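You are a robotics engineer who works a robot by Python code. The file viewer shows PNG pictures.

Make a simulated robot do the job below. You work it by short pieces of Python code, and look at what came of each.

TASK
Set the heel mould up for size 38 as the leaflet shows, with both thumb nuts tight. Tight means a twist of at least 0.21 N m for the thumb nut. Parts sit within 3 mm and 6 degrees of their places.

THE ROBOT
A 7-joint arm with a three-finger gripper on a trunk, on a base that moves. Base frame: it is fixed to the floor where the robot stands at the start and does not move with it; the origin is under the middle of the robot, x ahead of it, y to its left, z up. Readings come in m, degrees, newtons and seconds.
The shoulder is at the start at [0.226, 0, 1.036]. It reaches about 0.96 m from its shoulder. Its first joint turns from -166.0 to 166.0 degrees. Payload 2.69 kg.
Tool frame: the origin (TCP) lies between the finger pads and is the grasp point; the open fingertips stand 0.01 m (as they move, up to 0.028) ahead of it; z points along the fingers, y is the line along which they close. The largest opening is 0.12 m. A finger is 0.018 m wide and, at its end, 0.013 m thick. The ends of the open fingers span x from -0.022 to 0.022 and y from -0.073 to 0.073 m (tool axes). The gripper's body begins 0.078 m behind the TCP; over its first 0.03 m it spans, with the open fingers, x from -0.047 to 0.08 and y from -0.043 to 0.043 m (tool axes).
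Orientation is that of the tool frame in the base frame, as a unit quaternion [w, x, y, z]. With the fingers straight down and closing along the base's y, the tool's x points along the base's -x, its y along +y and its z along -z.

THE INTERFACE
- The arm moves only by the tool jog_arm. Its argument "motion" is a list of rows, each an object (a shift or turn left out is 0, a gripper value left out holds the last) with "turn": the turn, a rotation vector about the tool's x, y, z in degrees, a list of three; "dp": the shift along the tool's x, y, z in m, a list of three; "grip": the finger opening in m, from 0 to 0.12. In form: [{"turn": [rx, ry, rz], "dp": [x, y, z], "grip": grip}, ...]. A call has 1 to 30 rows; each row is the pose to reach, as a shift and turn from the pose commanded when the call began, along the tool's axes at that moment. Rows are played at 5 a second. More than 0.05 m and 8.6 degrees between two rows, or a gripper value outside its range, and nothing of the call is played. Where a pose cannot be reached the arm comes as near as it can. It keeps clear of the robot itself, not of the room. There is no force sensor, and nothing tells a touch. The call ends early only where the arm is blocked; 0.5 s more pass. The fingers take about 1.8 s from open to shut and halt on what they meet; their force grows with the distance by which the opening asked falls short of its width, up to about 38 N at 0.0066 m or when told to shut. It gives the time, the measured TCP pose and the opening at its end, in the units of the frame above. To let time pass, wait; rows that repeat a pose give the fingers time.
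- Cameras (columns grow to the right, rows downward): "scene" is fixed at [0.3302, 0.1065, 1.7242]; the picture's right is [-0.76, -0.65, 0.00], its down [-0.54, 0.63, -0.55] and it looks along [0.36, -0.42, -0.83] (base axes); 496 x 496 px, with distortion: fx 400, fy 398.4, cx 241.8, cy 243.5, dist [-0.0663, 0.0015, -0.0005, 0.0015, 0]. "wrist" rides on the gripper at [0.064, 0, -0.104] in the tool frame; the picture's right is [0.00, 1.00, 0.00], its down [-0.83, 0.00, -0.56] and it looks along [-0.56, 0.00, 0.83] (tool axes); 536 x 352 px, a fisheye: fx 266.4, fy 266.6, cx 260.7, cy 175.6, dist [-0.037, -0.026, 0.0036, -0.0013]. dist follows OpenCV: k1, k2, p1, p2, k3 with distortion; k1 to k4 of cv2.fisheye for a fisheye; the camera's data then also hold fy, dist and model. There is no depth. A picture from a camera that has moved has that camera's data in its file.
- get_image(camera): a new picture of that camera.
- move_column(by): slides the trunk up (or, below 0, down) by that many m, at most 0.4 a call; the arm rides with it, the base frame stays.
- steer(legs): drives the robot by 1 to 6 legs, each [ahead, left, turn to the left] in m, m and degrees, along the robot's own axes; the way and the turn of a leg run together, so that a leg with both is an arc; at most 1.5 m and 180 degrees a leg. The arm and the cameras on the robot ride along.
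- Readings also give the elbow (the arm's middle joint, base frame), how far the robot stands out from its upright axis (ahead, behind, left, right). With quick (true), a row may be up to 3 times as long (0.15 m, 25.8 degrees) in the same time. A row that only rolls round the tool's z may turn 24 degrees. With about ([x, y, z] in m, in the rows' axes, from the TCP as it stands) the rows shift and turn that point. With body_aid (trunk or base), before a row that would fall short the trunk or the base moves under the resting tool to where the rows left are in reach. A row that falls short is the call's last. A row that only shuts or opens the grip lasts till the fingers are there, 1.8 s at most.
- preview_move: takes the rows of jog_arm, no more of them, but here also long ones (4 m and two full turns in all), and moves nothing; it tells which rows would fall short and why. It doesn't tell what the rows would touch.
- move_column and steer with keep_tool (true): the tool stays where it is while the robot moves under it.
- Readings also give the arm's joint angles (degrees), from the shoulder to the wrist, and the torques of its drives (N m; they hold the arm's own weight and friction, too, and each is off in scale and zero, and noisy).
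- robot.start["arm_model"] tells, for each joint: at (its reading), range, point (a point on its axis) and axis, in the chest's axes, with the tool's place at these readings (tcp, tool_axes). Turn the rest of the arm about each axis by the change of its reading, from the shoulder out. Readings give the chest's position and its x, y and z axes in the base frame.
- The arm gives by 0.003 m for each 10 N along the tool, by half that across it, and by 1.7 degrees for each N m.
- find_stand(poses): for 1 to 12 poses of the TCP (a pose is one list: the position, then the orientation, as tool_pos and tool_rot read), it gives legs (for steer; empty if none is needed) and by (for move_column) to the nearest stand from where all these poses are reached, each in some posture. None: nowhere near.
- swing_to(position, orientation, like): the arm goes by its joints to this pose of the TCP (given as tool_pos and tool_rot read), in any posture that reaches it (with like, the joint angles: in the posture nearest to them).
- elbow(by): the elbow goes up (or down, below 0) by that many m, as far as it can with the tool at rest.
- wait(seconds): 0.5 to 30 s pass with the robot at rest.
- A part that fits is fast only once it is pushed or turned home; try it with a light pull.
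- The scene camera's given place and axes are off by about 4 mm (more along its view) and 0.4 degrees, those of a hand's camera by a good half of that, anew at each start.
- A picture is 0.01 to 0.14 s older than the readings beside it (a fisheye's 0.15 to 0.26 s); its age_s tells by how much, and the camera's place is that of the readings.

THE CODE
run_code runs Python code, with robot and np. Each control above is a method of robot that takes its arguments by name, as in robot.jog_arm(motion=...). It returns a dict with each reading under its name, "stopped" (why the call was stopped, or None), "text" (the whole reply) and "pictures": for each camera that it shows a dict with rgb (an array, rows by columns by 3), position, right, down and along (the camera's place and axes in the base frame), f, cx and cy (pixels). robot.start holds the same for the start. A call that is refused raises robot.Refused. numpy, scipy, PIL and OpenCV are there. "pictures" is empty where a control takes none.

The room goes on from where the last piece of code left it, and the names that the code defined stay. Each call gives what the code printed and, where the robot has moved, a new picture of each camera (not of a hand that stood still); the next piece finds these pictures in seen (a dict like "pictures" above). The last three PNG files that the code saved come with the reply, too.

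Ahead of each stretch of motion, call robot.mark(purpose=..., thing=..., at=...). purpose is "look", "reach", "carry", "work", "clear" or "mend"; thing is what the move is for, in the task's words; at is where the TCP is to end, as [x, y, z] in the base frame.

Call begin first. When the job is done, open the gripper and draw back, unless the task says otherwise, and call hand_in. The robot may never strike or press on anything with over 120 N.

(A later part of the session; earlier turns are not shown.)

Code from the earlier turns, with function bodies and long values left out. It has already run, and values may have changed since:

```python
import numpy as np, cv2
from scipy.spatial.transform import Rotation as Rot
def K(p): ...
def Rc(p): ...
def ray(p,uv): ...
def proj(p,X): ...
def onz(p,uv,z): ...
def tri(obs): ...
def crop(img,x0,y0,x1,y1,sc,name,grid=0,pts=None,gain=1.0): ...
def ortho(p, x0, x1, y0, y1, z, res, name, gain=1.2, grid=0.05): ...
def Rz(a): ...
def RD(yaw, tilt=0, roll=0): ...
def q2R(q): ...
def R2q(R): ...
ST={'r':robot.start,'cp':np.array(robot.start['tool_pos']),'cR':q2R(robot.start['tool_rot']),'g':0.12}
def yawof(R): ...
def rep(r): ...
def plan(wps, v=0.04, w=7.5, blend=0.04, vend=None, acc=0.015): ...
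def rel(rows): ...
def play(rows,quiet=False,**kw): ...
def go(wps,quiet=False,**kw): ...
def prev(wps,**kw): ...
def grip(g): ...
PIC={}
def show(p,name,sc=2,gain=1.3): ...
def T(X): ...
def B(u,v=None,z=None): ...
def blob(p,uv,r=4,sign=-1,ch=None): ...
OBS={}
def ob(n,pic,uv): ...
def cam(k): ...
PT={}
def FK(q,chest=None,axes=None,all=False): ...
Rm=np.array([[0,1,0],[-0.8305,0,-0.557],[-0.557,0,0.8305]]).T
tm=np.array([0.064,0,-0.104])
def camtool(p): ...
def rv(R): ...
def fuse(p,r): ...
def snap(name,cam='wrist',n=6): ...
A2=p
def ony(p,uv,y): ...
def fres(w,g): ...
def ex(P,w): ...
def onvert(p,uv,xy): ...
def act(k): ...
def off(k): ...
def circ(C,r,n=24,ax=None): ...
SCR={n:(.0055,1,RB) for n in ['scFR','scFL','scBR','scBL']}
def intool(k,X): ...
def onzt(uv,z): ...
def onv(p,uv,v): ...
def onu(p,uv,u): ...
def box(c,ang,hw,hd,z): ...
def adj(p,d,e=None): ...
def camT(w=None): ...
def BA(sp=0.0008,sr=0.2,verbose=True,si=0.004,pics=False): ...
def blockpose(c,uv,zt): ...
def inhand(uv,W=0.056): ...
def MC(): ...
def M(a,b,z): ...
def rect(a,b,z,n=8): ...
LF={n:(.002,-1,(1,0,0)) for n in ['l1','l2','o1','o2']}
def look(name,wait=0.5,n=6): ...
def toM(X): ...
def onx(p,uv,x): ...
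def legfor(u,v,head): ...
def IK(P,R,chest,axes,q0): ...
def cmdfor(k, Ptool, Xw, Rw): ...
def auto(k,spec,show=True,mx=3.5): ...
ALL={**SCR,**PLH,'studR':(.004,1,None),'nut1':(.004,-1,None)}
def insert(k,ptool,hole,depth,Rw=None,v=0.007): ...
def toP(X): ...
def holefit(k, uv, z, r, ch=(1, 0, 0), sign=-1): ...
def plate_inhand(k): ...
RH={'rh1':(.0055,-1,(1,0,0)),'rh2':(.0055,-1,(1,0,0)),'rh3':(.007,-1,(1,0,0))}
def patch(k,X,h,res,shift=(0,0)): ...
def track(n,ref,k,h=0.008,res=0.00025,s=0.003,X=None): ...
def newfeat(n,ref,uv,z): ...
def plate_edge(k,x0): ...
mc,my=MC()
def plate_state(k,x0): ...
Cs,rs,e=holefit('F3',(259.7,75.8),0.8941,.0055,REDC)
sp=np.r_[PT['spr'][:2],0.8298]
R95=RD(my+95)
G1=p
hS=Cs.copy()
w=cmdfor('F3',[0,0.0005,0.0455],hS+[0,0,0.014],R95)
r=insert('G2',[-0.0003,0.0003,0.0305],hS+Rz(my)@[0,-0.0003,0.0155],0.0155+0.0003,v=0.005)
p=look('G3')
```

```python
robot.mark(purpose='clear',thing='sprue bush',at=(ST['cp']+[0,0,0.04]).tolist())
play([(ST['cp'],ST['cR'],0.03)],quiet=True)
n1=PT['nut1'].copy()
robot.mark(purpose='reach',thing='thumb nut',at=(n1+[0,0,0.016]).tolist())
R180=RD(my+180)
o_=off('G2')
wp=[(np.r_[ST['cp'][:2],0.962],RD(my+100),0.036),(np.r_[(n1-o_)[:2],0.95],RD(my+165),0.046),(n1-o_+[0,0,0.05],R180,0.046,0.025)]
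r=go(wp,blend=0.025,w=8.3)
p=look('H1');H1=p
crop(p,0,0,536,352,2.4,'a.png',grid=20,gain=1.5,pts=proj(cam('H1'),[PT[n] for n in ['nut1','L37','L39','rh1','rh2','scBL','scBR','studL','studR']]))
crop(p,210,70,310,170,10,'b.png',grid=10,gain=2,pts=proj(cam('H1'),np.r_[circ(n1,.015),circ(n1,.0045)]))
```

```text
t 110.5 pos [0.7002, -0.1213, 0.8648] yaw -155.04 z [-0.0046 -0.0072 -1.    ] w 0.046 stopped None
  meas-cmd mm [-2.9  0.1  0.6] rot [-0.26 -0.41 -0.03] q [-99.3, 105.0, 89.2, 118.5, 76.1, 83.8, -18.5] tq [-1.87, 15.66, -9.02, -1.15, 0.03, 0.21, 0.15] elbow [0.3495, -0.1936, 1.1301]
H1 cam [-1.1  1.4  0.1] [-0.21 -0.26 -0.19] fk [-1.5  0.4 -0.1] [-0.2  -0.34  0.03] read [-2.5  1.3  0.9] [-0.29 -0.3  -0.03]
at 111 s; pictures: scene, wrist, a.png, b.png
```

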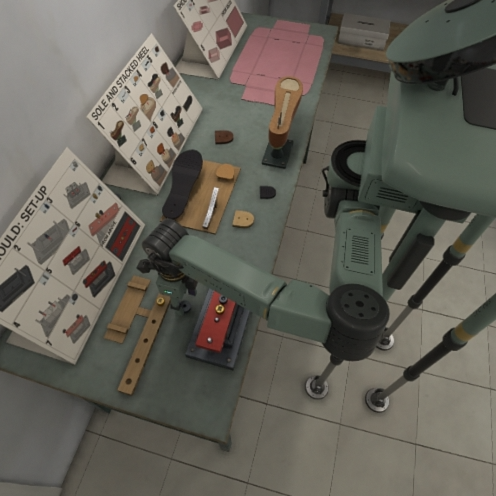

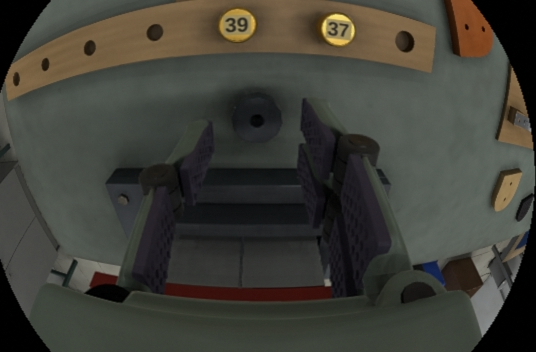

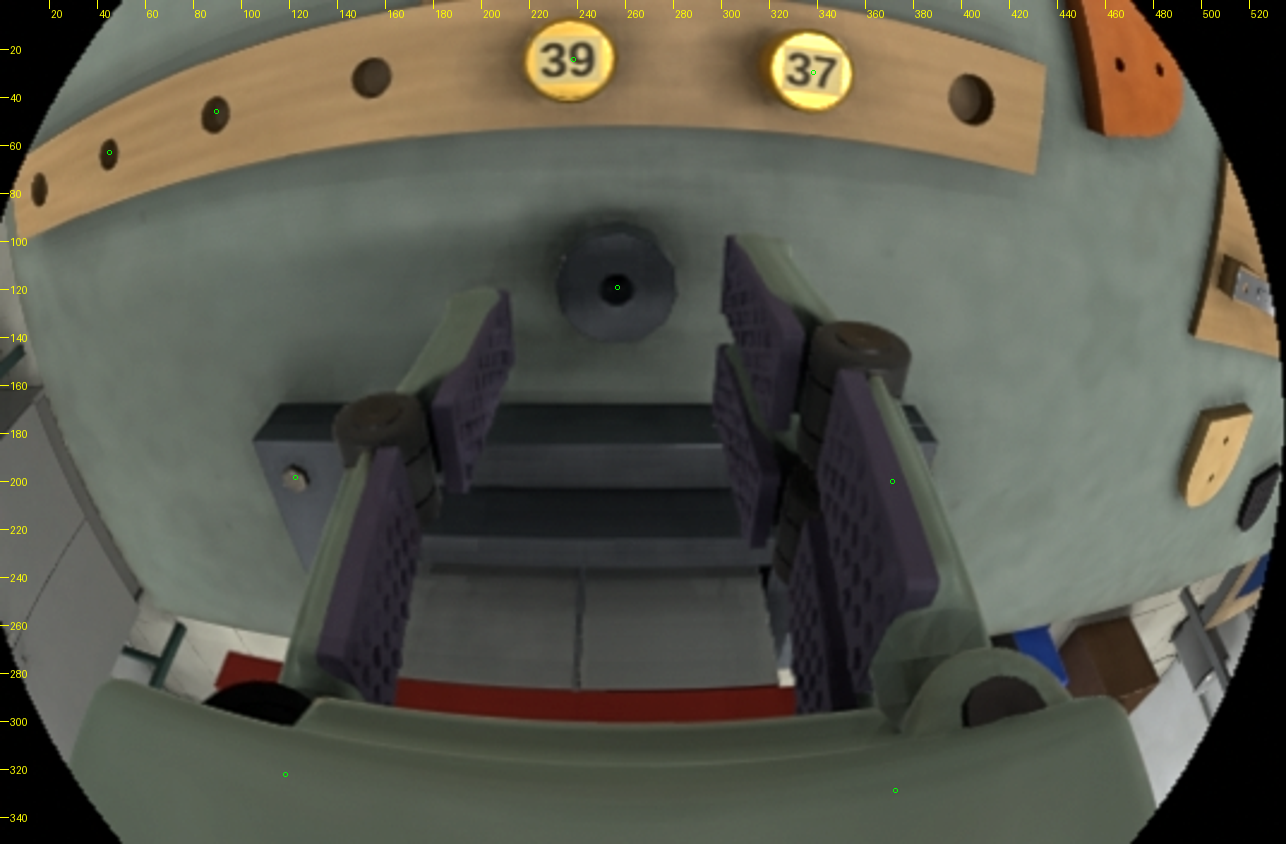

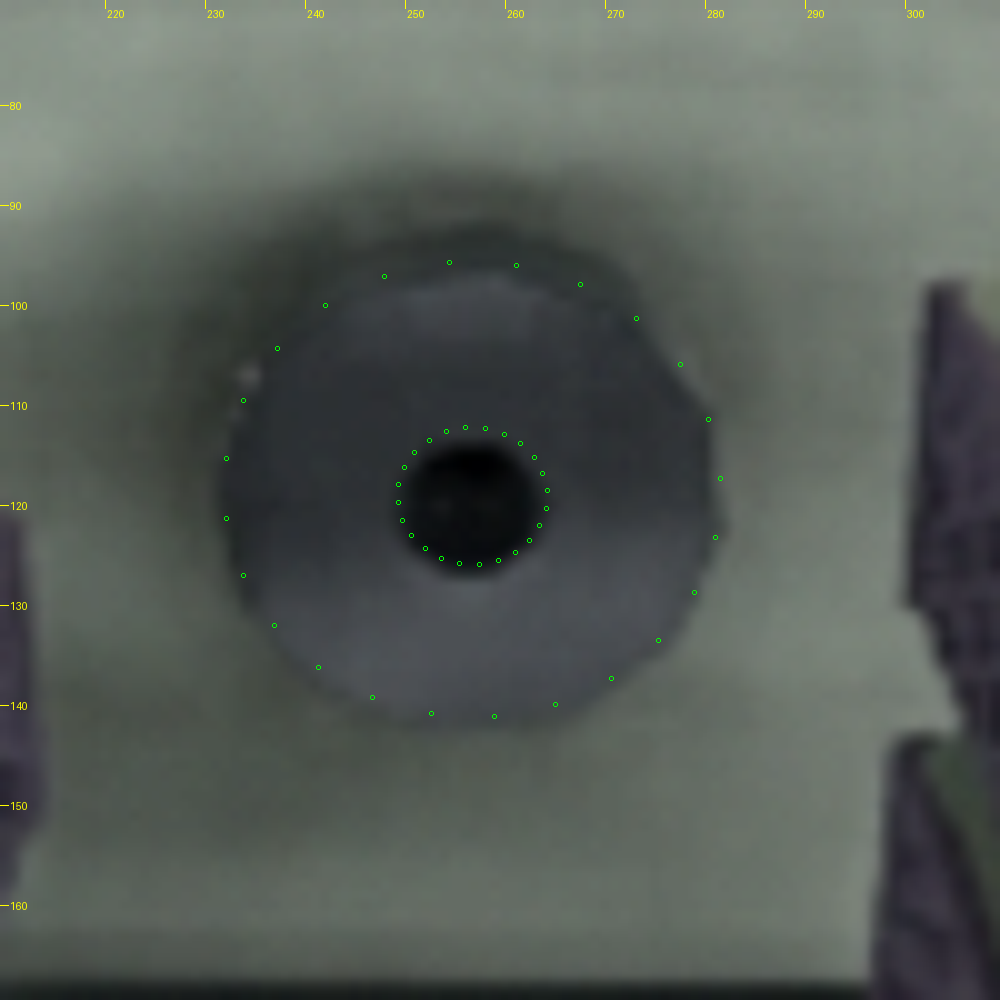

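```python
auto('H1',{'nut1':ALL['nut1'],'rh1':RH['rh1'],'rh2':RH['rh2'],'rh3':RH['rh3'],'scBL':SCR['scBL'],'o1':LF['o1'],'o2':LF['o2'],'l1':LF['l1'],'l2':LF['l2']},mx=2.5)
BA(sp=0.0007,sr=0.12,verbose=['nut1'],pics=['H1'])
c=cam('H1');k=onz(c,(105,183),0.8194);print(toM(k)*1000,onvert(c,(115.5,168),k))
n1=PT['nut1'].copy();print(T(n1))
w=cmdfor('H1',[0,0.0003,0.0165],n1,R180)
r=go([(*w,0.04)],v=0.018,quiet=True)
r=grip(0.024)
p=look('H2');H2=p
crop(p,200,90,320,190,9,'a.png',grid=10,gain=2.5,pts=proj(camT(),np.r_[circ([0,.0003,.0165],.015),circ([0,.0003,.0165],.0043)]))
```

```text
H1 {'nut1': [-0.2, 0.9], 'rh1': [-0.3, 1.8], 'rh2': [-0.3, 1.1], 'scBL': [-0.1, 1.0], 'o2': [0.6, 1.0], 'l1': [0.3, 0.3], 'l2': [0.3, 0.5]}
cost 70.2 w [2.33 0.48 4.71] [-0.12  0.23 -0.22] [ 0.0024  0.0025  0.0003 -0.0019] s [2.41 1.01 0.52] [-0.03  0.24 -0.1 ] [ 0.     -0.0015 -0.0004  0.0002]
sd [0.0001 0.0003 0.0007 0.0015 0.0019 0.0007 0.0015 0.0014 0.0014 0.001  0.0019 0.002  0.0035 0.0029 0.003  0.0013 0.0032 0.0035 0.0035 0.0039] g [ 8.7794 12.912   9.941  28.3666 46.439   0.322   0.3088  1.7554]
H1 [ 0.43 -0.11 -0.44] [ 0.02 -0.02 -0.05]
nut1 [ 0.5781 -0.4154  0.8147] {'A1': [0.0, -0.1], 'S0': [0.0, 0.0], 'A2': [-0.1, 0.1], 'A5': [0.1, -0.1], 'A6': [0.1, -0.1], 'C4': [0.0, 0.0], 'C5': [-0.0, 0.0], 'D3': [-0.1, -0.0], 'D6': [-0.0, 0.0], 'D7': [-0.0, 0.0], 'E1': [-0.0, 0.1], 'E3': [-0.1, -0.1], 'E4': [-0.1, 0.0], 'E5': [0.0, -0.0], 'E6': [-0.0, -0.1], 'F3': [0.0, -0.1], 'G2': [-0.0, -0.0], 'H1': [0.0, 0.1]}
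[ 56.9847 108.475  819.4   ] (np.float64(0.7982718580011133), np.float64(0.00022423035910048268))
[ 0.5781 -0.4154  0.8147]
t 113.1 pos [0.702, -0.1216, 0.8305] yaw -155.07 z [-0.0009  0.0039 -1.    ] w 0.03 stopped None
  meas-cmd mm [-1.  -0.4 -0.7] rot [ 0.02 -0.24 -0.01] q [-98.8, 103.0, 93.2, 119.6, 80.4, 81.0, -19.6] tq [-1.13, 15.44, -8.83, -0.94, 0.06, 0.17, 0.06] elbow [0.3473, -0.1904, 1.1166]
H2 cam [-2.2  0.7 -1. ] [ 0.01 -0.24 -0.25] fk [-1.5  0.4 -1.2] [ 0.06 -0.32  0.02] read [-1.1  0.1 -0.7] [ 0.02 -0.24 -0.01]
at 114 s; pictures: scene, wrist, a.png
```

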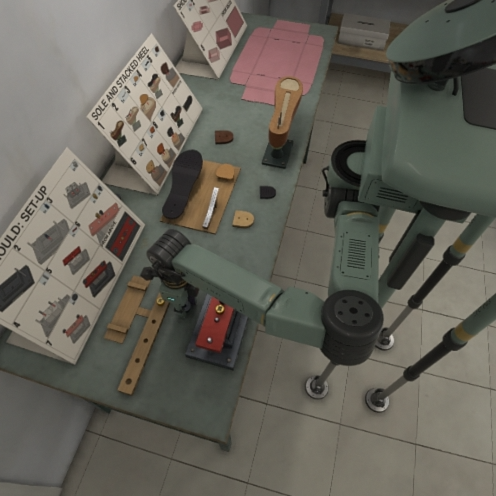

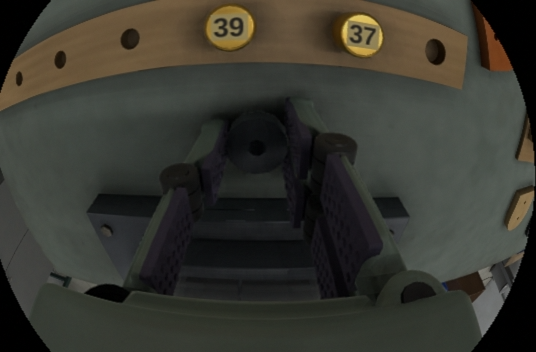

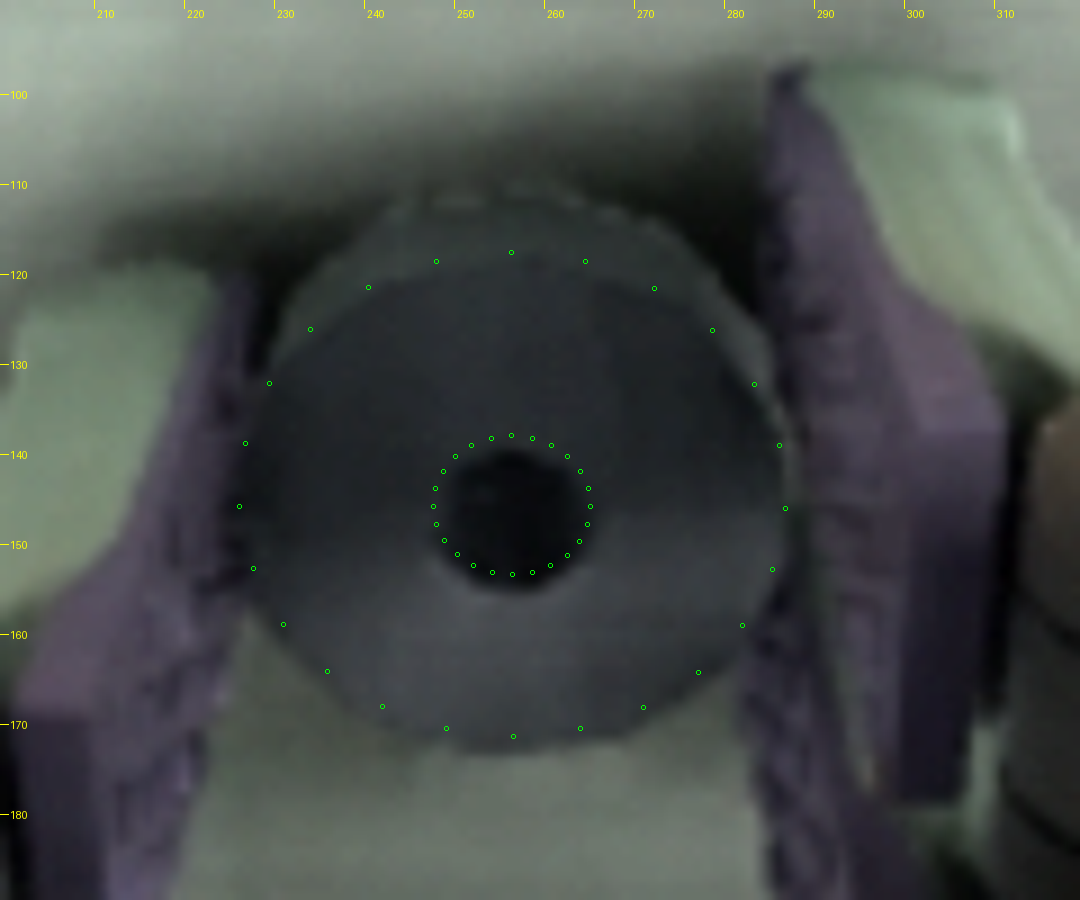

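```python
sL=PT['studL'].copy();print(T(sL),toM(sL)*1000)
robot.mark(purpose='carry',thing='thumb nut',at=(sL+[0,0,0.025]).tolist())
o_=off('E3')
YL=my+338
wp=[(np.r_[ST['cp'][:2],0.965],RD(my+215),None),(np.r_[(sL-o_)[:2],0.965],RD(my+315),None),(sL-o_+[0,0,0.0325+0.007],RD(YL),None,0.012)]
prev(wp,blend=0.025,w=8.3)
r=go(wp,blend=0.025,w=8.3)
p=look('H3');H3=p;print(ST['r']['text'])
crop(p,0,0,536,352,2.4,'a.png',grid=20,gain=1.5,pts=proj(cam('H3'),[PT[n] for n in ['L37','L39','rh1','rh2','rh3','scBL','scBR','scFL','scFR','studL','studR']]))
```

```text
[ 0.4784 -0.3182  0.9062] [ -0.0066  86.0577 906.2068]
21 rows
every row is in reach
t 118.2 pos [0.5699, -0.0772, 0.9443] yaw 3.09 z [-0.0059 -0.0022 -1.    ] w 0.03 stopped None
  meas-cmd mm [-1.9  0.1 -0.3] rot [ 0.11  0.35 -0.17] q [-118.4, 109.9, 80.3, 114.1, 68.0, 90.6, -155.6] tq [-1.63, 15.42, -9.01, -2.37, 0.08, 0.15, 0.14] elbow [0.2673, -0.2704, 1.163]
H3 cam [-1.8  0.1 -1. ] [ 0.07  0.35 -0.39] fk [-1.6  0.8 -0.5] [-0.    0.22 -0.07] read [-1.7  0.8 -0.1] [-0.01  0.34 -0.17]
time: 118.7
tool_pos: [0.5699, -0.0773, 0.9445]
tool_rot: [-0.003, -0.027, 1.0, 0.0]
width: 0.03
joint angles: [-118.4, 109.9, 80.2, 114.1, 68.0, 90.6, -155.5]
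joint torques: [-1.53, 14.59, -9.19, -2.86, 0.08, 0.22, 0.12]
elbow: [0.2673, -0.2704, 1.163]
trunk travel left (down, up): [-0.614, -0.001]
robot x, y, heading: [0.3115, -0.5952, 25.0]
stands out: [0.504, 0.306, 0.411, 0.306]
chest position: [0.4255, -0.5432, 1.0355]
chest axes: [[0.9064, 0.4225, 0.0], [-0.4225, 0.9064, 0.0], [0.0, 0.0, 1.0]]
at 119 s; pictures: scene, wrist, a.png
```

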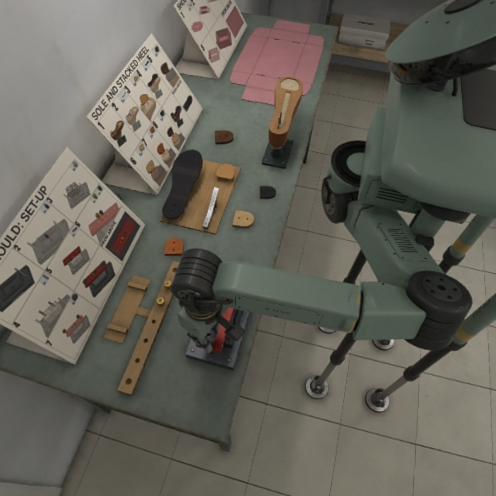

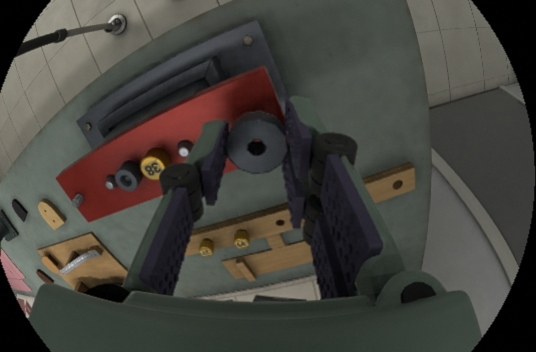

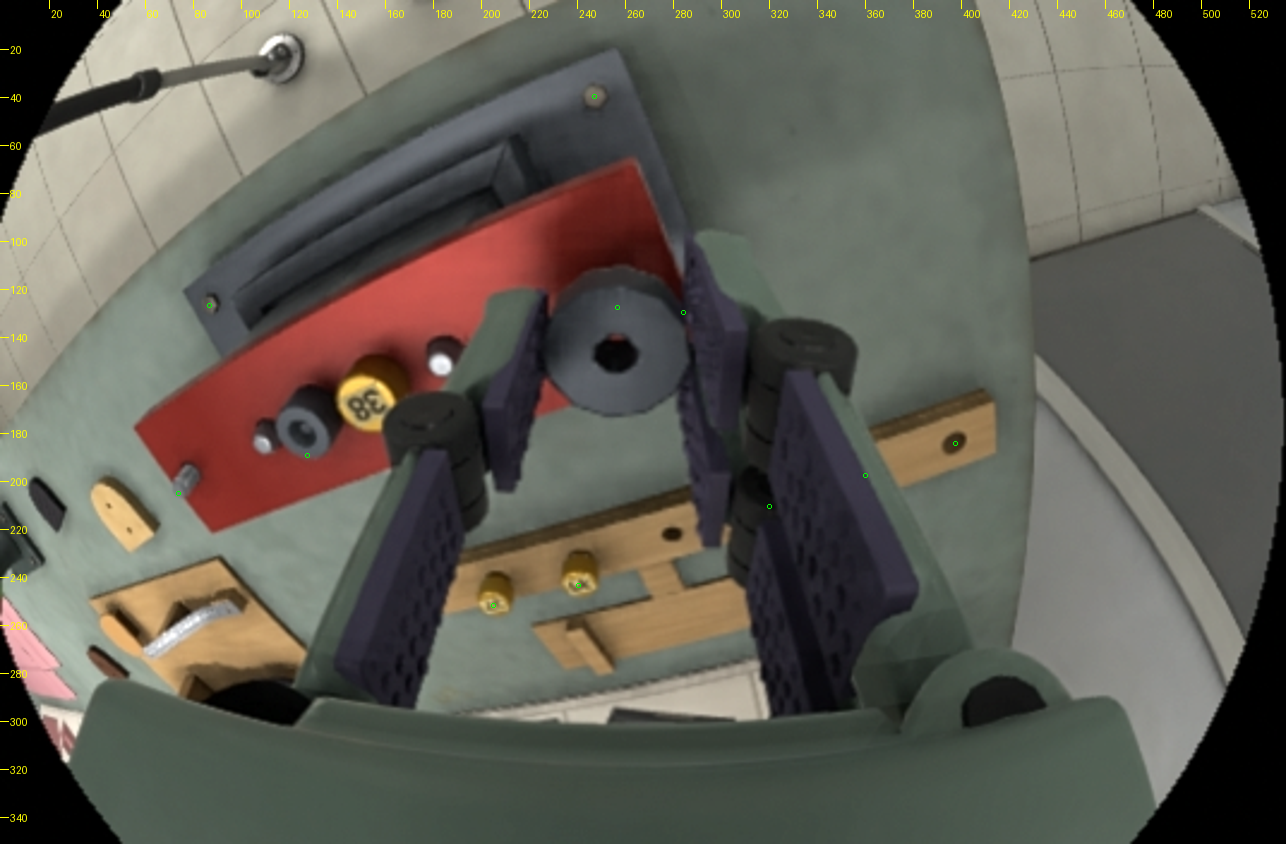

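```python
auto('H3',{'scFL':SCR['scFL'],'scFR':SCR['scFR'],'rh3':RH['rh3'],'l1':LF['l1'],'l2':LF['l2']},mx=2.5)
BA(sp=0.0007,sr=0.12,verbose=False,pics=['H3'])
sL=PT['studL'].copy();ct=camT()
def nut_inhand(k,z=0.0158):
    PIC['_t']=dict(PIC[k]);q=PIC['_t'];q['position']=tm.copy();q['right'],q['down'],q['along']=Rm.T
    C,rr,e=holefit('_t',(256.3,147),z,.0043,(.3,.4,.3));C2,r2,e2=holefit('_t',(256.3,147),z,.015,(.3,.4,.3),-1)
    print('nut hole',(C*1000).round(2),'dia %.2f'%(rr*2000),'res %.2f'%e);return C
nh=nut_inhand('H3');print('stud in tool',intool('H3',sL)*1000,act('H3')[1][:,2])
Rv=RD(yawof(act('H3')[1]))
r=insert('H3',[nh[0],nh[1],0.0325],sL,0.005,Rw=act('H3')[1],v=0.003)
p=look('H4');H4=p
auto('H4',{'scFL':SCR['scFL'],'scFR':SCR['scFR'],'rh3':RH['rh3'],'l1':LF['l1'],'l2':LF['l2']},mx=2.5)
BA(sp=0.0007,sr=0.12,verbose=False,pics=['H4']);nh=nut_inhand('H4');print('stud in tool',intool('H4',sL)*1000)
crop(p,200,90,320,190,9,'a.png',grid=10,gain=2)
```

```text
H3 {'scFL': [0.3, 0.1], 'scFR': [0.3, -0.2], 'rh3': [-0.2, 0.1], 'l1': [0.2, -0.2], 'l2': [-0.1, -0.6]}
cost 71.3 w [2.33 0.47 4.71] [-0.12  0.22 -0.22] [ 0.0023  0.0025  0.0002 -0.0018] s [2.35 1.04 0.59] [-0.03  0.24 -0.09] [-0.     -0.0015 -0.0004  0.0002]
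sd [0.0001 0.0003 0.0006 0.0015 0.0018 0.0007 0.0015 0.0013 0.0013 0.0009 0.0019 0.002  0.0035 0.0029 0.003  0.0013 0.0032 0.0035 0.0035 0.0039] g [ 8.7807 12.9138  9.9408 28.3705 46.4433  0.3295  0.3114  1.7559]
H3 [-0.14 -0.02  0.32] [-0.03 -0.    0.06]
nut hole [-0.7   0.24 15.8 ] dia 8.64 res 0.31
stud in tool [ 0.2943  0.3159 38.2471] [-0.0047 -0.001  -1.    ]
t 119.7 pos [0.568, -0.0778, 0.9334] yaw 3.09 z [-0.004  -0.0001 -1.    ] w 0.03 stopped None
  meas-cmd mm [-2.8 -0.5 -0.4] rot [-0.01  0.23 -0.17] q [-118.5, 109.2, 81.3, 114.8, 69.1, 89.7, -155.7] tq [-0.91, 14.36, -9.08, -2.44, 0.14, 0.11, 0.14] elbow [0.2658, -0.2722, 1.1598]
H4 cam [-0.9 -0.7 -0.5] [ 0.04  0.25 -0.4 ] fk [-1.9  1.1 -1.3] [ 0.05  0.26 -0.11] read [-2.7  0.7 -0.6] [-0.01  0.23 -0.17]
H4 {'scFL': [-0.4, -0.3], 'scFR': [0.2, -0.4], 'rh3': [-0.4, -0.4], 'l1': [0.1, -0.2], 'l2': [0.1, -0.3]}
cost 72.1 w [2.33 0.47 4.75] [-0.11  0.23 -0.22] [ 0.0022  0.0025  0.0001 -0.0017] s [2.39 1.1  0.66] [-0.02  0.24 -0.1 ] [-0.0001 -0.0015 -0.0005  0.0002]
sd [0.0001 0.0003 0.0006 0.0015 0.0018 0.0007 0.0014 0.0013 0.0013 0.0009 0.0019 0.002  0.0035 0.0029 0.003  0.0013 0.0032 0.0035 0.0035 0.0039] g [ 8.7791 12.9115  9.939  28.3661 46.4363  0.3214  0.3102  1.7519]
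H4 [0.24 0.19 0.55] [-0.01 -0.01 -0.02]
nut hole [-0.55  0.22 15.8 ] dia 8.81 res 0.14
stud in tool [-0.5648  0.1629 27.3626]
at 120 s; pictures: scene, wrist, a.png
```

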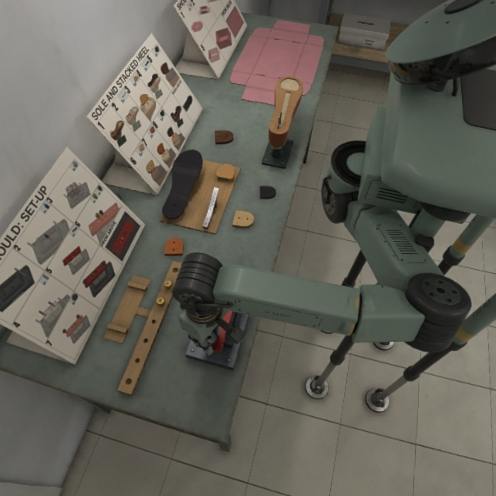

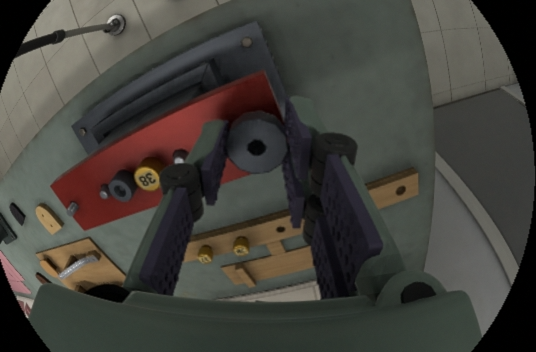

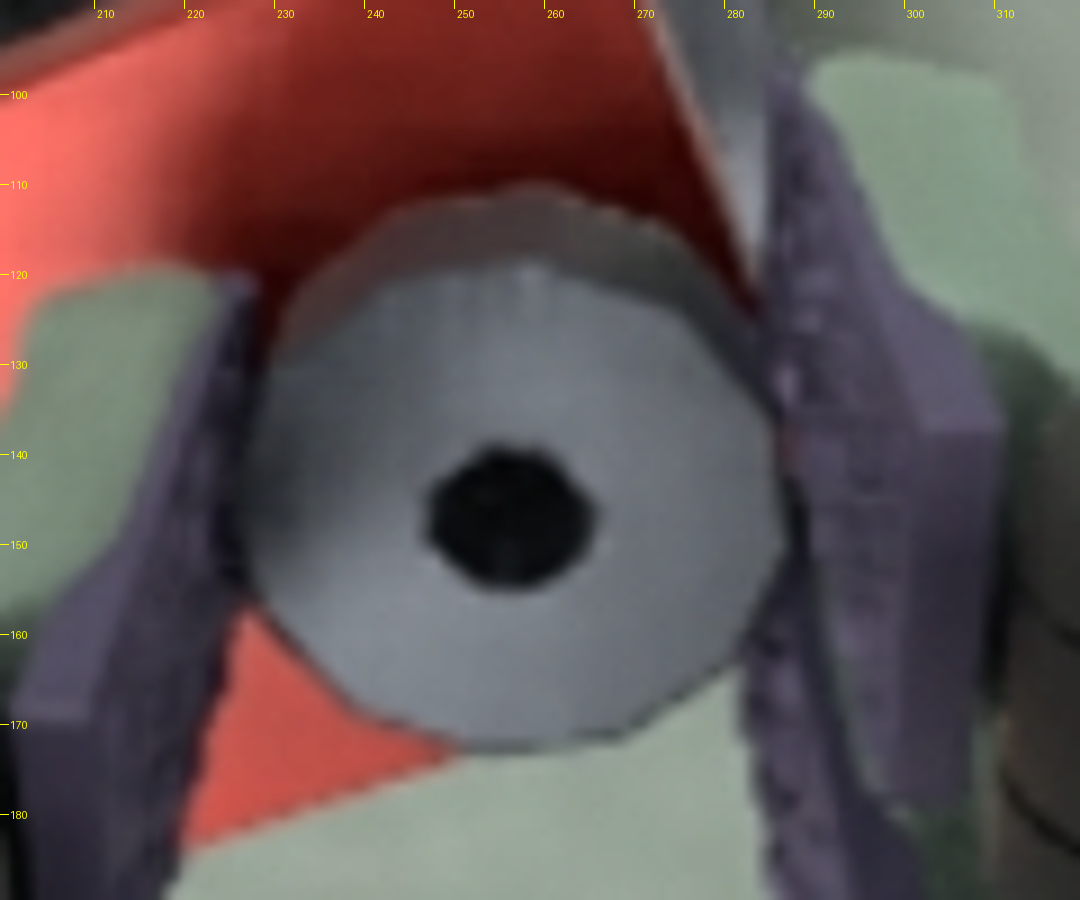

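```python
def nutstate(k,spec=None,z=0.0158):
    p=look(k)
    spec=spec or {'scFL':SCR['scFL'],'scFR':SCR['scFR'],'rh3':RH['rh3'],'l1':LF['l1'],'l2':LF['l2']}
    auto(k,spec,mx=2.5);BA(sp=0.0007,sr=0.12,verbose=False)
    nh=nut_inhand(k,z);P,R=act(k);print('TCP',toM(P)*1000,'nut top',toM(P+R@nh)*1000,'q7',ST['r']['joint angles'][6],'tq',ST['r']['joint torques']);return p
r=go([(ST['cp']+[0,0,-0.0045],ST['cR'],None)],v=0.002)
p=nutstate('H5')
crop(p,200,90,320,190,9,'a.png',grid=10,gain=2)
```

```text
t 121.0 pos [0.5695, -0.078, 0.931] yaw 3.09 z [-0.0039 -0.0021 -1.    ] w 0.03 stopped None
  meas-cmd mm [-1.3 -0.7  1.7] rot [ 0.11  0.23 -0.17] q [-118.4, 109.0, 81.7, 114.9, 69.3, 89.5, -155.8] tq [-1.36, 14.5, -7.61, -2.33, 0.33, 0.11, 0.06] elbow [0.2651, -0.2679, 1.155]
H5 cam [-1.3 -1.   2.5] [ 0.09  0.3  -0.4 ] fk [-1.7  0.8  0.9] [ 0.07  0.3  -0.11] read [-1.5 -0.1  1.7] [ 0.11  0.23 -0.17]
H5 {'scFL': [-0.5, 0.3], 'scFR': [-0.3, 0.2], 'rh3': [-0.3, 0.2], 'l1': [0.0, 0.1], 'l2': [-0.3, -0.1]}
cost 72.8 w [2.33 0.47 4.73] [-0.11  0.23 -0.22] [ 0.0022  0.0025  0.0001 -0.0018] s [2.37 1.06 0.73] [-0.02  0.24 -0.1 ] [-0.0001 -0.0015 -0.0005  0.0002]
nut hole [-0.48  0.3  15.8 ] dia 8.94 res 0.18
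TCP [ -0.2288  85.7576 930.9734] nut top [  0.249   85.861  915.1709] q7 -155.8 tq [-1.0, 14.53, -7.61, -2.19, 0.16, 0.16, 0.1]
at 122 s; pictures: scene, wrist, a.png
```

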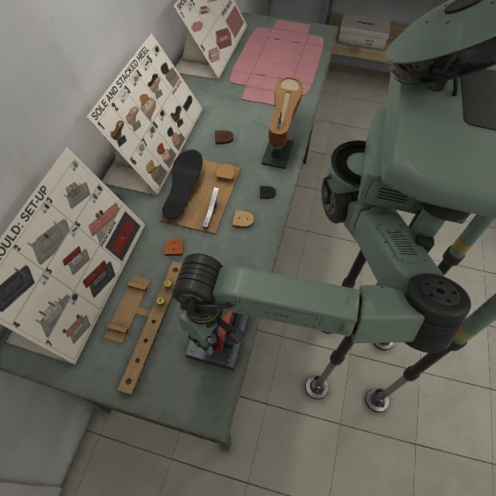

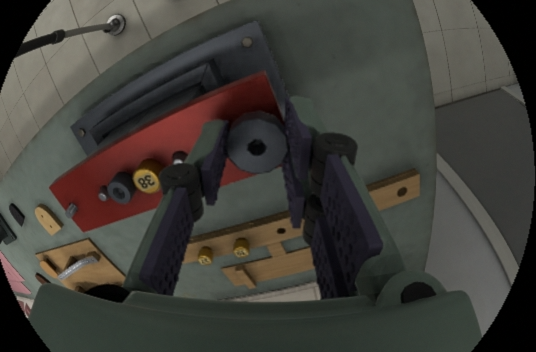

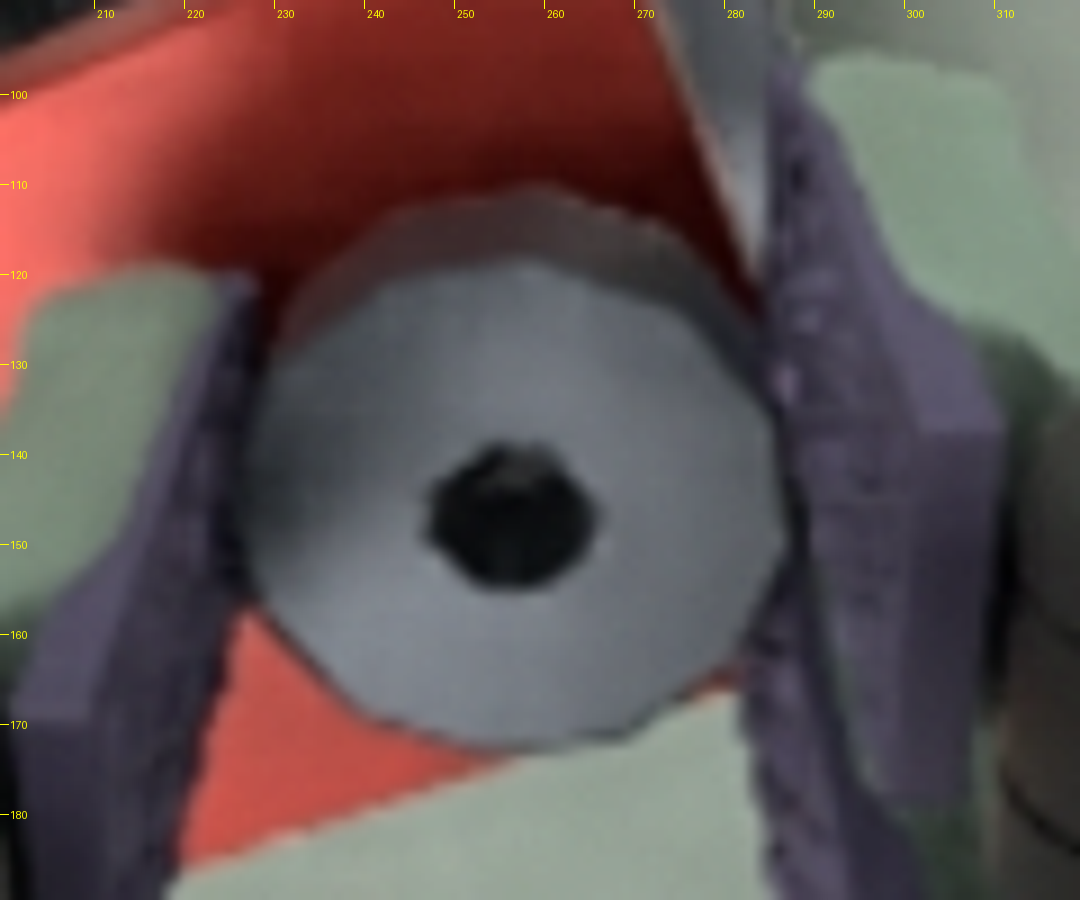

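```python
def roll(ang,dz=0,g=None,step=23.5,ease=True,pre=[],quiet=False):
    # turn about the tool's z (positive = clockwise from above), sinking dz on the way
    g=ST['g'] if g is None else g;s=np.sign(ang);A=abs(ang)
    if ease and A>50: n=int(np.ceil((A-24)/step));a=np.r_[12,12+(A-24)*np.arange(1,n+1)/n,A]
    else: n=int(np.ceil(A/step));a=A*np.arange(1,n+1)/n
    rows=[{'turn':[0,0,float(s*x)],'dp':[0,0,float(dz*x/A)],'grip':g} for x in a]
    r=robot.jog_arm(motion=rows)
    ST['cp']=ST['cp']+ST['cR']@[0,0,dz];ST['cR']=ST['cR']@Rot.from_euler('z',ang,degrees=True).as_matrix();ST['g']=g
    if r['stopped']: print(r['text'])
    if quiet: ST['r']=r
    else: rep(r)
    return r
print(robot.preview_move(motion=[{'turn':[0,0,20.*i],'dp':[0,0,0.001*i/16]} for i in range(1,17)])['text'])
robot.mark(purpose='work',thing='thumb nut',at=(sL+[0,0,0.02]).tolist())
try: r=roll(320,0.001,0.0271)
except robot.Refused as e: print('refused',e)
```

```text
every row is in reach
t 124.9 pos [0.5703, -0.0782, 0.9297] yaw 43.07 z [-0.0019 -0.0007 -1.    ] w 0.03 stopped None
  meas-cmd mm [-0.5 -0.9  1.4] rot [-0.04  0.11 -0.14] q [-115.9, 97.1, 74.7, 115.0, 76.9, 100.8, 160.8] tq [-2.2, 15.85, -7.67, -2.34, 0.72, 0.75, 0.2] elbow [0.2617, -0.2538, 1.088]
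at 125 s; pictures: scene, wrist
```

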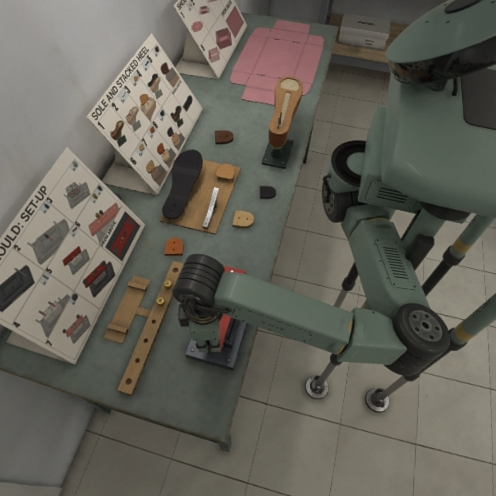

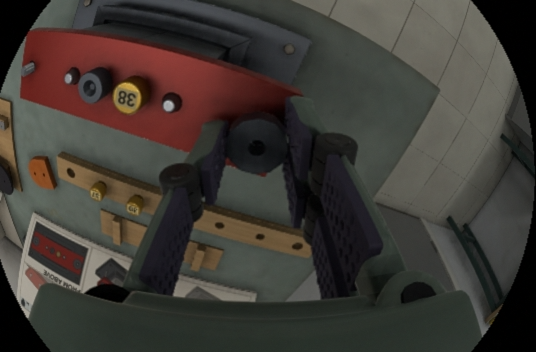

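```python
LM={'scFL':SCR['scFL'],'rh1':RH['rh1'],'rh2':RH['rh2'],'rh3':RH['rh3'],'o1':LF['o1'],'o2':LF['o2']}
p=nutstate('H6',LM)
crop(p,200,90,320,190,9,'a.png',grid=10,gain=3)
crop(p,0,0,536,352,2.4,'b.png',grid=20,gain=1.5,pts=[OBS[n]['H6'] for n in OBS if 'H6' in OBS[n]])
```

```text
H6 cam [-1.1 -0.7  1.6] [-0.05  0.33 -0.25] fk [-1.5  0.7  0.6] [0.02 0.23 0.04] read [-0.8 -0.5  1.4] [0.02 0.26 0.  ]
H6 {'scFL': [-0.6, 0.1], 'rh1': [-0.5, -0.0], 'rh2': [-0.5, -0.0], 'rh3': 'rej', 'o1': [-0.2, 0.1], 'o2': [-0.1, 0.3]}
cost 73.3 w [2.33 0.48 4.73] [-0.12  0.24 -0.22] [ 0.0021  0.0026  0.0002 -0.0017] s [2.37 1.08 0.79] [-0.02  0.24 -0.1 ] [-0.0001 -0.0015 -0.0005  0.0002]
nut hole [-0.67  0.25 15.8 ] dia 8.56 res 0.17
TCP [ -0.0163  85.5943 929.6352] nut top [  0.4678  86.0301 913.8325] q7 160.9 tq [-2.51, 15.45, -7.98, -1.87, 0.75, 0.66, 0.2]
at 125 s; pictures: scene, wrist, a.png, b.png
```

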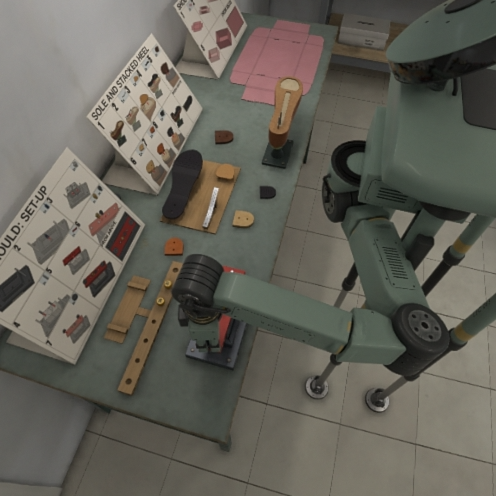

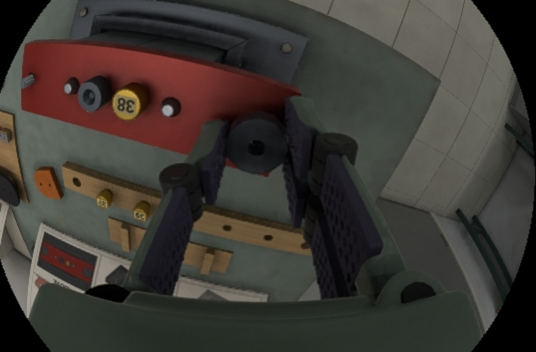

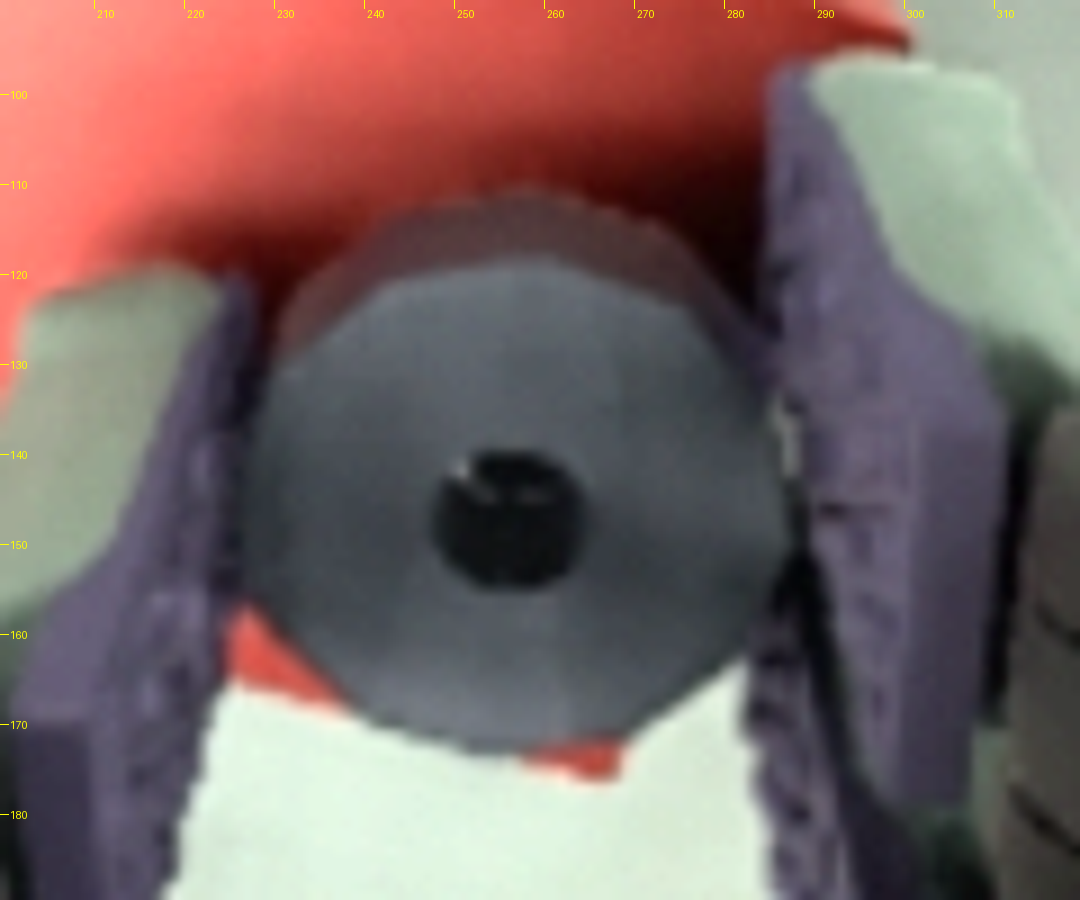

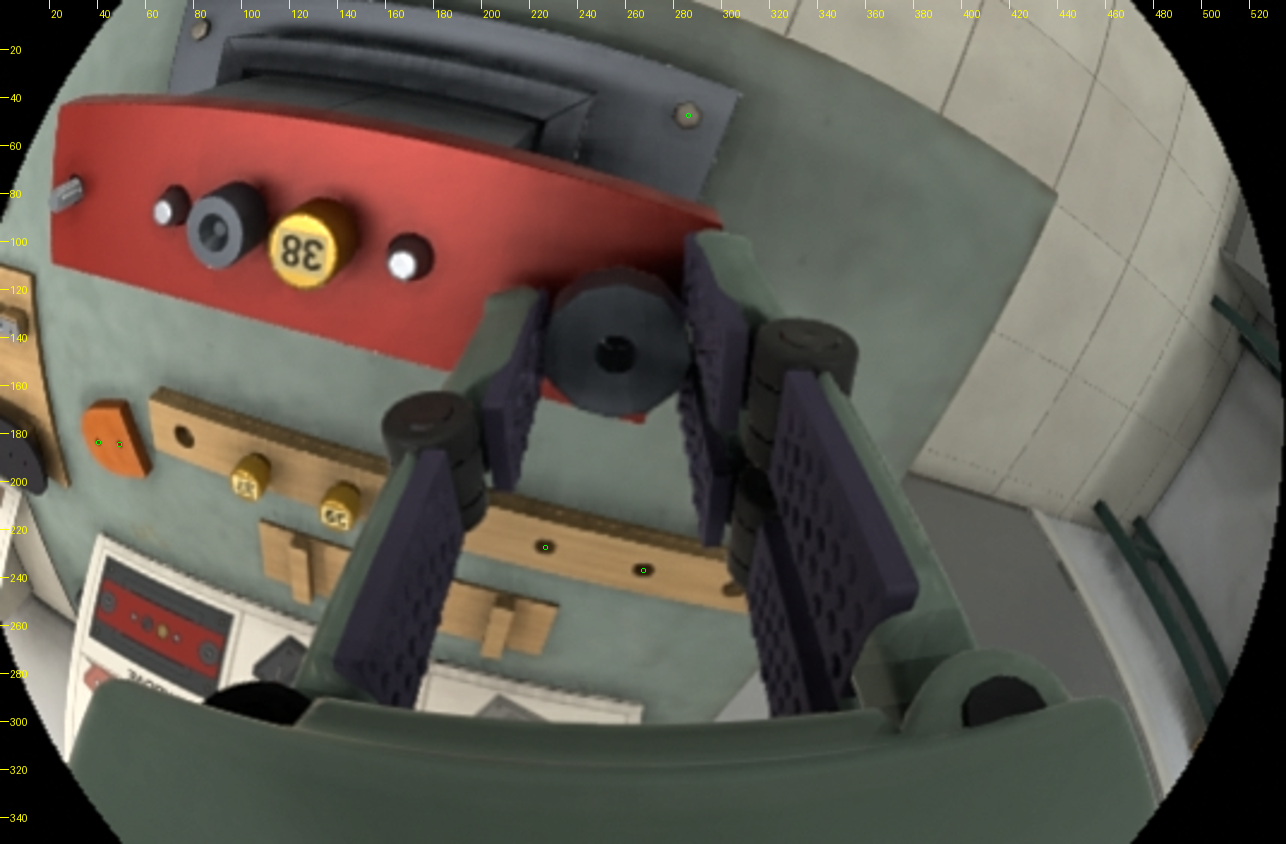

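```python
def regrip(back,up=0.0,gopen=0.039,gclose=0.027):
    play([(ST['cp']+[0,0,up],ST['cR'],gopen),(ST['cp']+[0,0,up],ST['cR'],gopen)],quiet=True)
    roll(-back,0,gopen,quiet=True)
    r=play([(ST['cp'],ST['cR'],gclose)],quiet=True);print('regrip w',r['width'],'q7',r['joint angles'][6],'tq7',r['joint torques'][6],r['stopped'],'t',r['time'])
regrip(320,up=0.0015)
r=roll(320,0.00133)
p=nutstate('H7',{k:v for k,v in LM.items() if k!='rh3'})
crop(p,200,90,320,190,9,'a.png',grid=10,gain=3)
```

```text
regrip w 0.0301 q7 -155.8 tq7 0.08 None t 130.2
t 133.6 pos [0.5689, -0.0775, 0.9282] yaw 42.71 z [-0.0075 -0.0029 -1.    ] w 0.0301 stopped None
  meas-cmd mm [-1.9 -0.2 -0.3] rot [-0.17  0.43  0.22] q [-116.1, 98.2, 75.2, 114.8, 76.1, 100.2, 161.1] tq [-1.98, 15.6, -9.27, -2.09, 0.81, 0.57, 0.14] elbow [0.2613, -0.2515, 1.0943]
H7 cam [-0.3  0.5 -0.4] [-0.05  0.55 -0.18] fk [-2.3  0.4  0.4] [-0.12  0.53  0.1 ] read [-1.8  0.6 -0.3] [-0.17  0.43  0.22]
H7 {'scFL': [0.6, 0.4], 'rh1': [0.6, -0.1], 'rh2': [0.4, -0.1], 'o1': [0.5, 0.1], 'o2': [0.5, 0.1]}
cost 73.9 w [2.33 0.47 4.71] [-0.12  0.24 -0.22] [ 0.0021  0.0026  0.0002 -0.0016] s [2.36 1.1  0.75] [-0.02  0.24 -0.09] [-0.0001 -0.0014 -0.0005  0.0002]
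nut hole [-1.19  0.29 15.8 ] dia 8.54 res 0.31
TCP [ -0.4125  85.5073 928.6853] nut top [  0.494   86.1352 912.8762] q7 161.2 tq [-1.82, 16.06, -8.95, -2.05, 0.77, 0.53, 0.15]
at 134 s; pictures: scene, wrist, a.png
```

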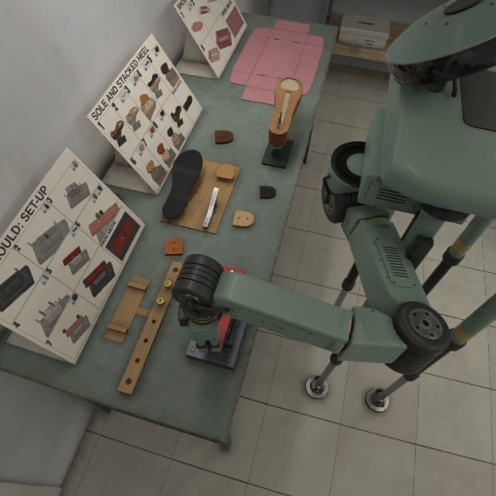

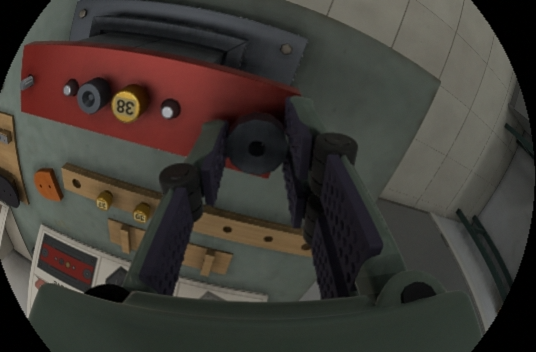

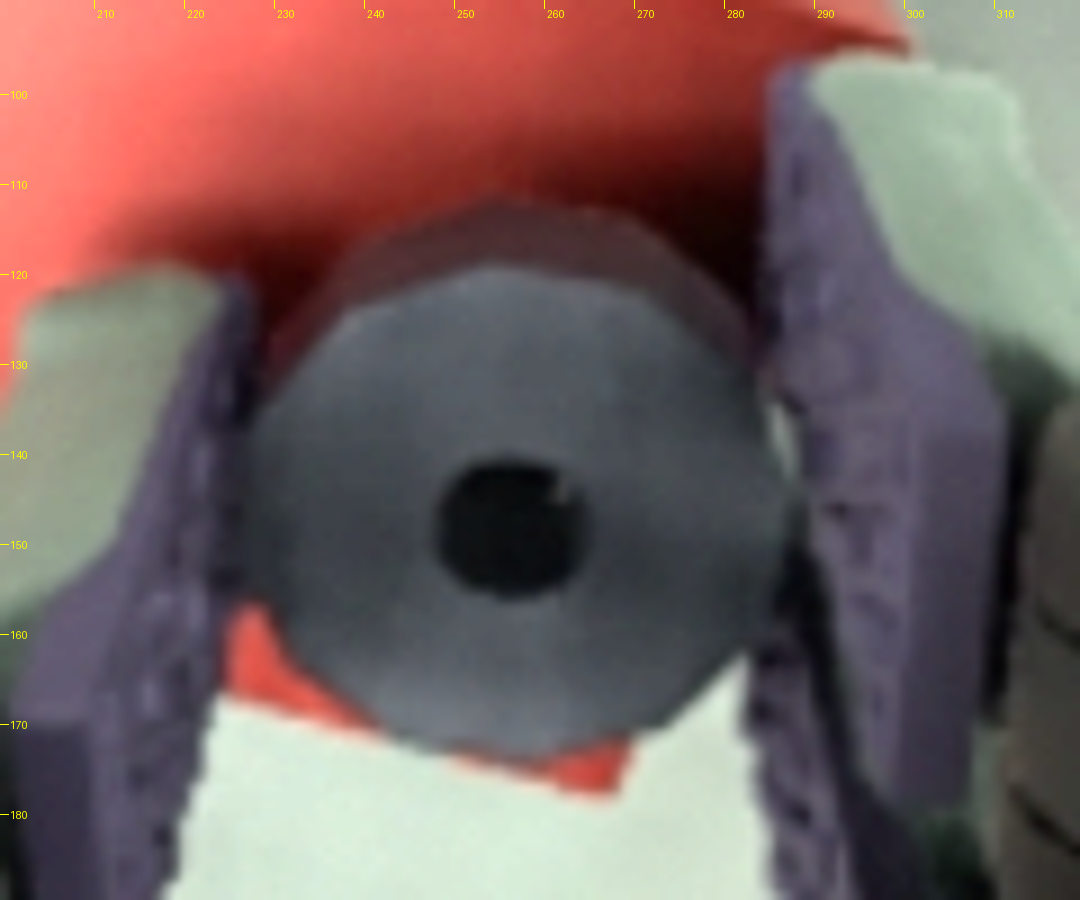

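```python
LM.pop('rh3')
regrip(320,up=0.0003)
r=roll(320,0.0011)
p=nutstate('H8',LM)
crop(p,200,90,320,190,9,'a.png',grid=10,gain=3)
```

```text
regrip w 0.0302 q7 -156.1 tq7 0.09 None t 139.1
t 142.5 pos [0.5697, -0.0776, 0.9279] yaw 42.92 z [-0.0056 -0.0022 -1.    ] w 0.0302 stopped None
  meas-cmd mm [-1.1 -0.3  0.2] rot [-0.13  0.32  0.  ] q [-116.0, 97.4, 74.8, 115.0, 76.7, 100.8, 160.9] tq [-1.59, 15.61, -9.41, -1.73, 0.3, 0.36, 0.17] elbow [0.2596, -0.2516, 1.0909]
H8 cam [-2.1  0.3  0.9] [-0.1   0.42 -0.35] fk [-1.6  0.3  0.6] [-0.14  0.33 -0.06] read [-1.   0.1  0.2] [ 0.02  0.26 -0.04]
H8 {'scFL': [-0.4, 0.5], 'rh1': [-0.2, 0.5], 'rh2': [-0.2, 0.2], 'o1': [-0.2, 0.5], 'o2': [-0.0, 0.6]}
cost 74.7 w [2.33 0.48 4.7 ] [-0.13  0.24 -0.22] [ 0.002   0.0027  0.0003 -0.0016] s [2.34 1.1  0.76] [-0.02  0.24 -0.09] [-0.     -0.0014 -0.0005  0.0002]
nut hole [-0.9   0.03 15.8 ] dia 8.64 res 0.20
TCP [ -0.6136  85.7838 928.0783] nut top [  0.1282  86.0998 912.2732] q7 160.8 tq [-1.31, 16.49, -9.11, -1.11, 0.16, 0.25, 0.09]
at 143 s; pictures: scene, wrist, a.png
```

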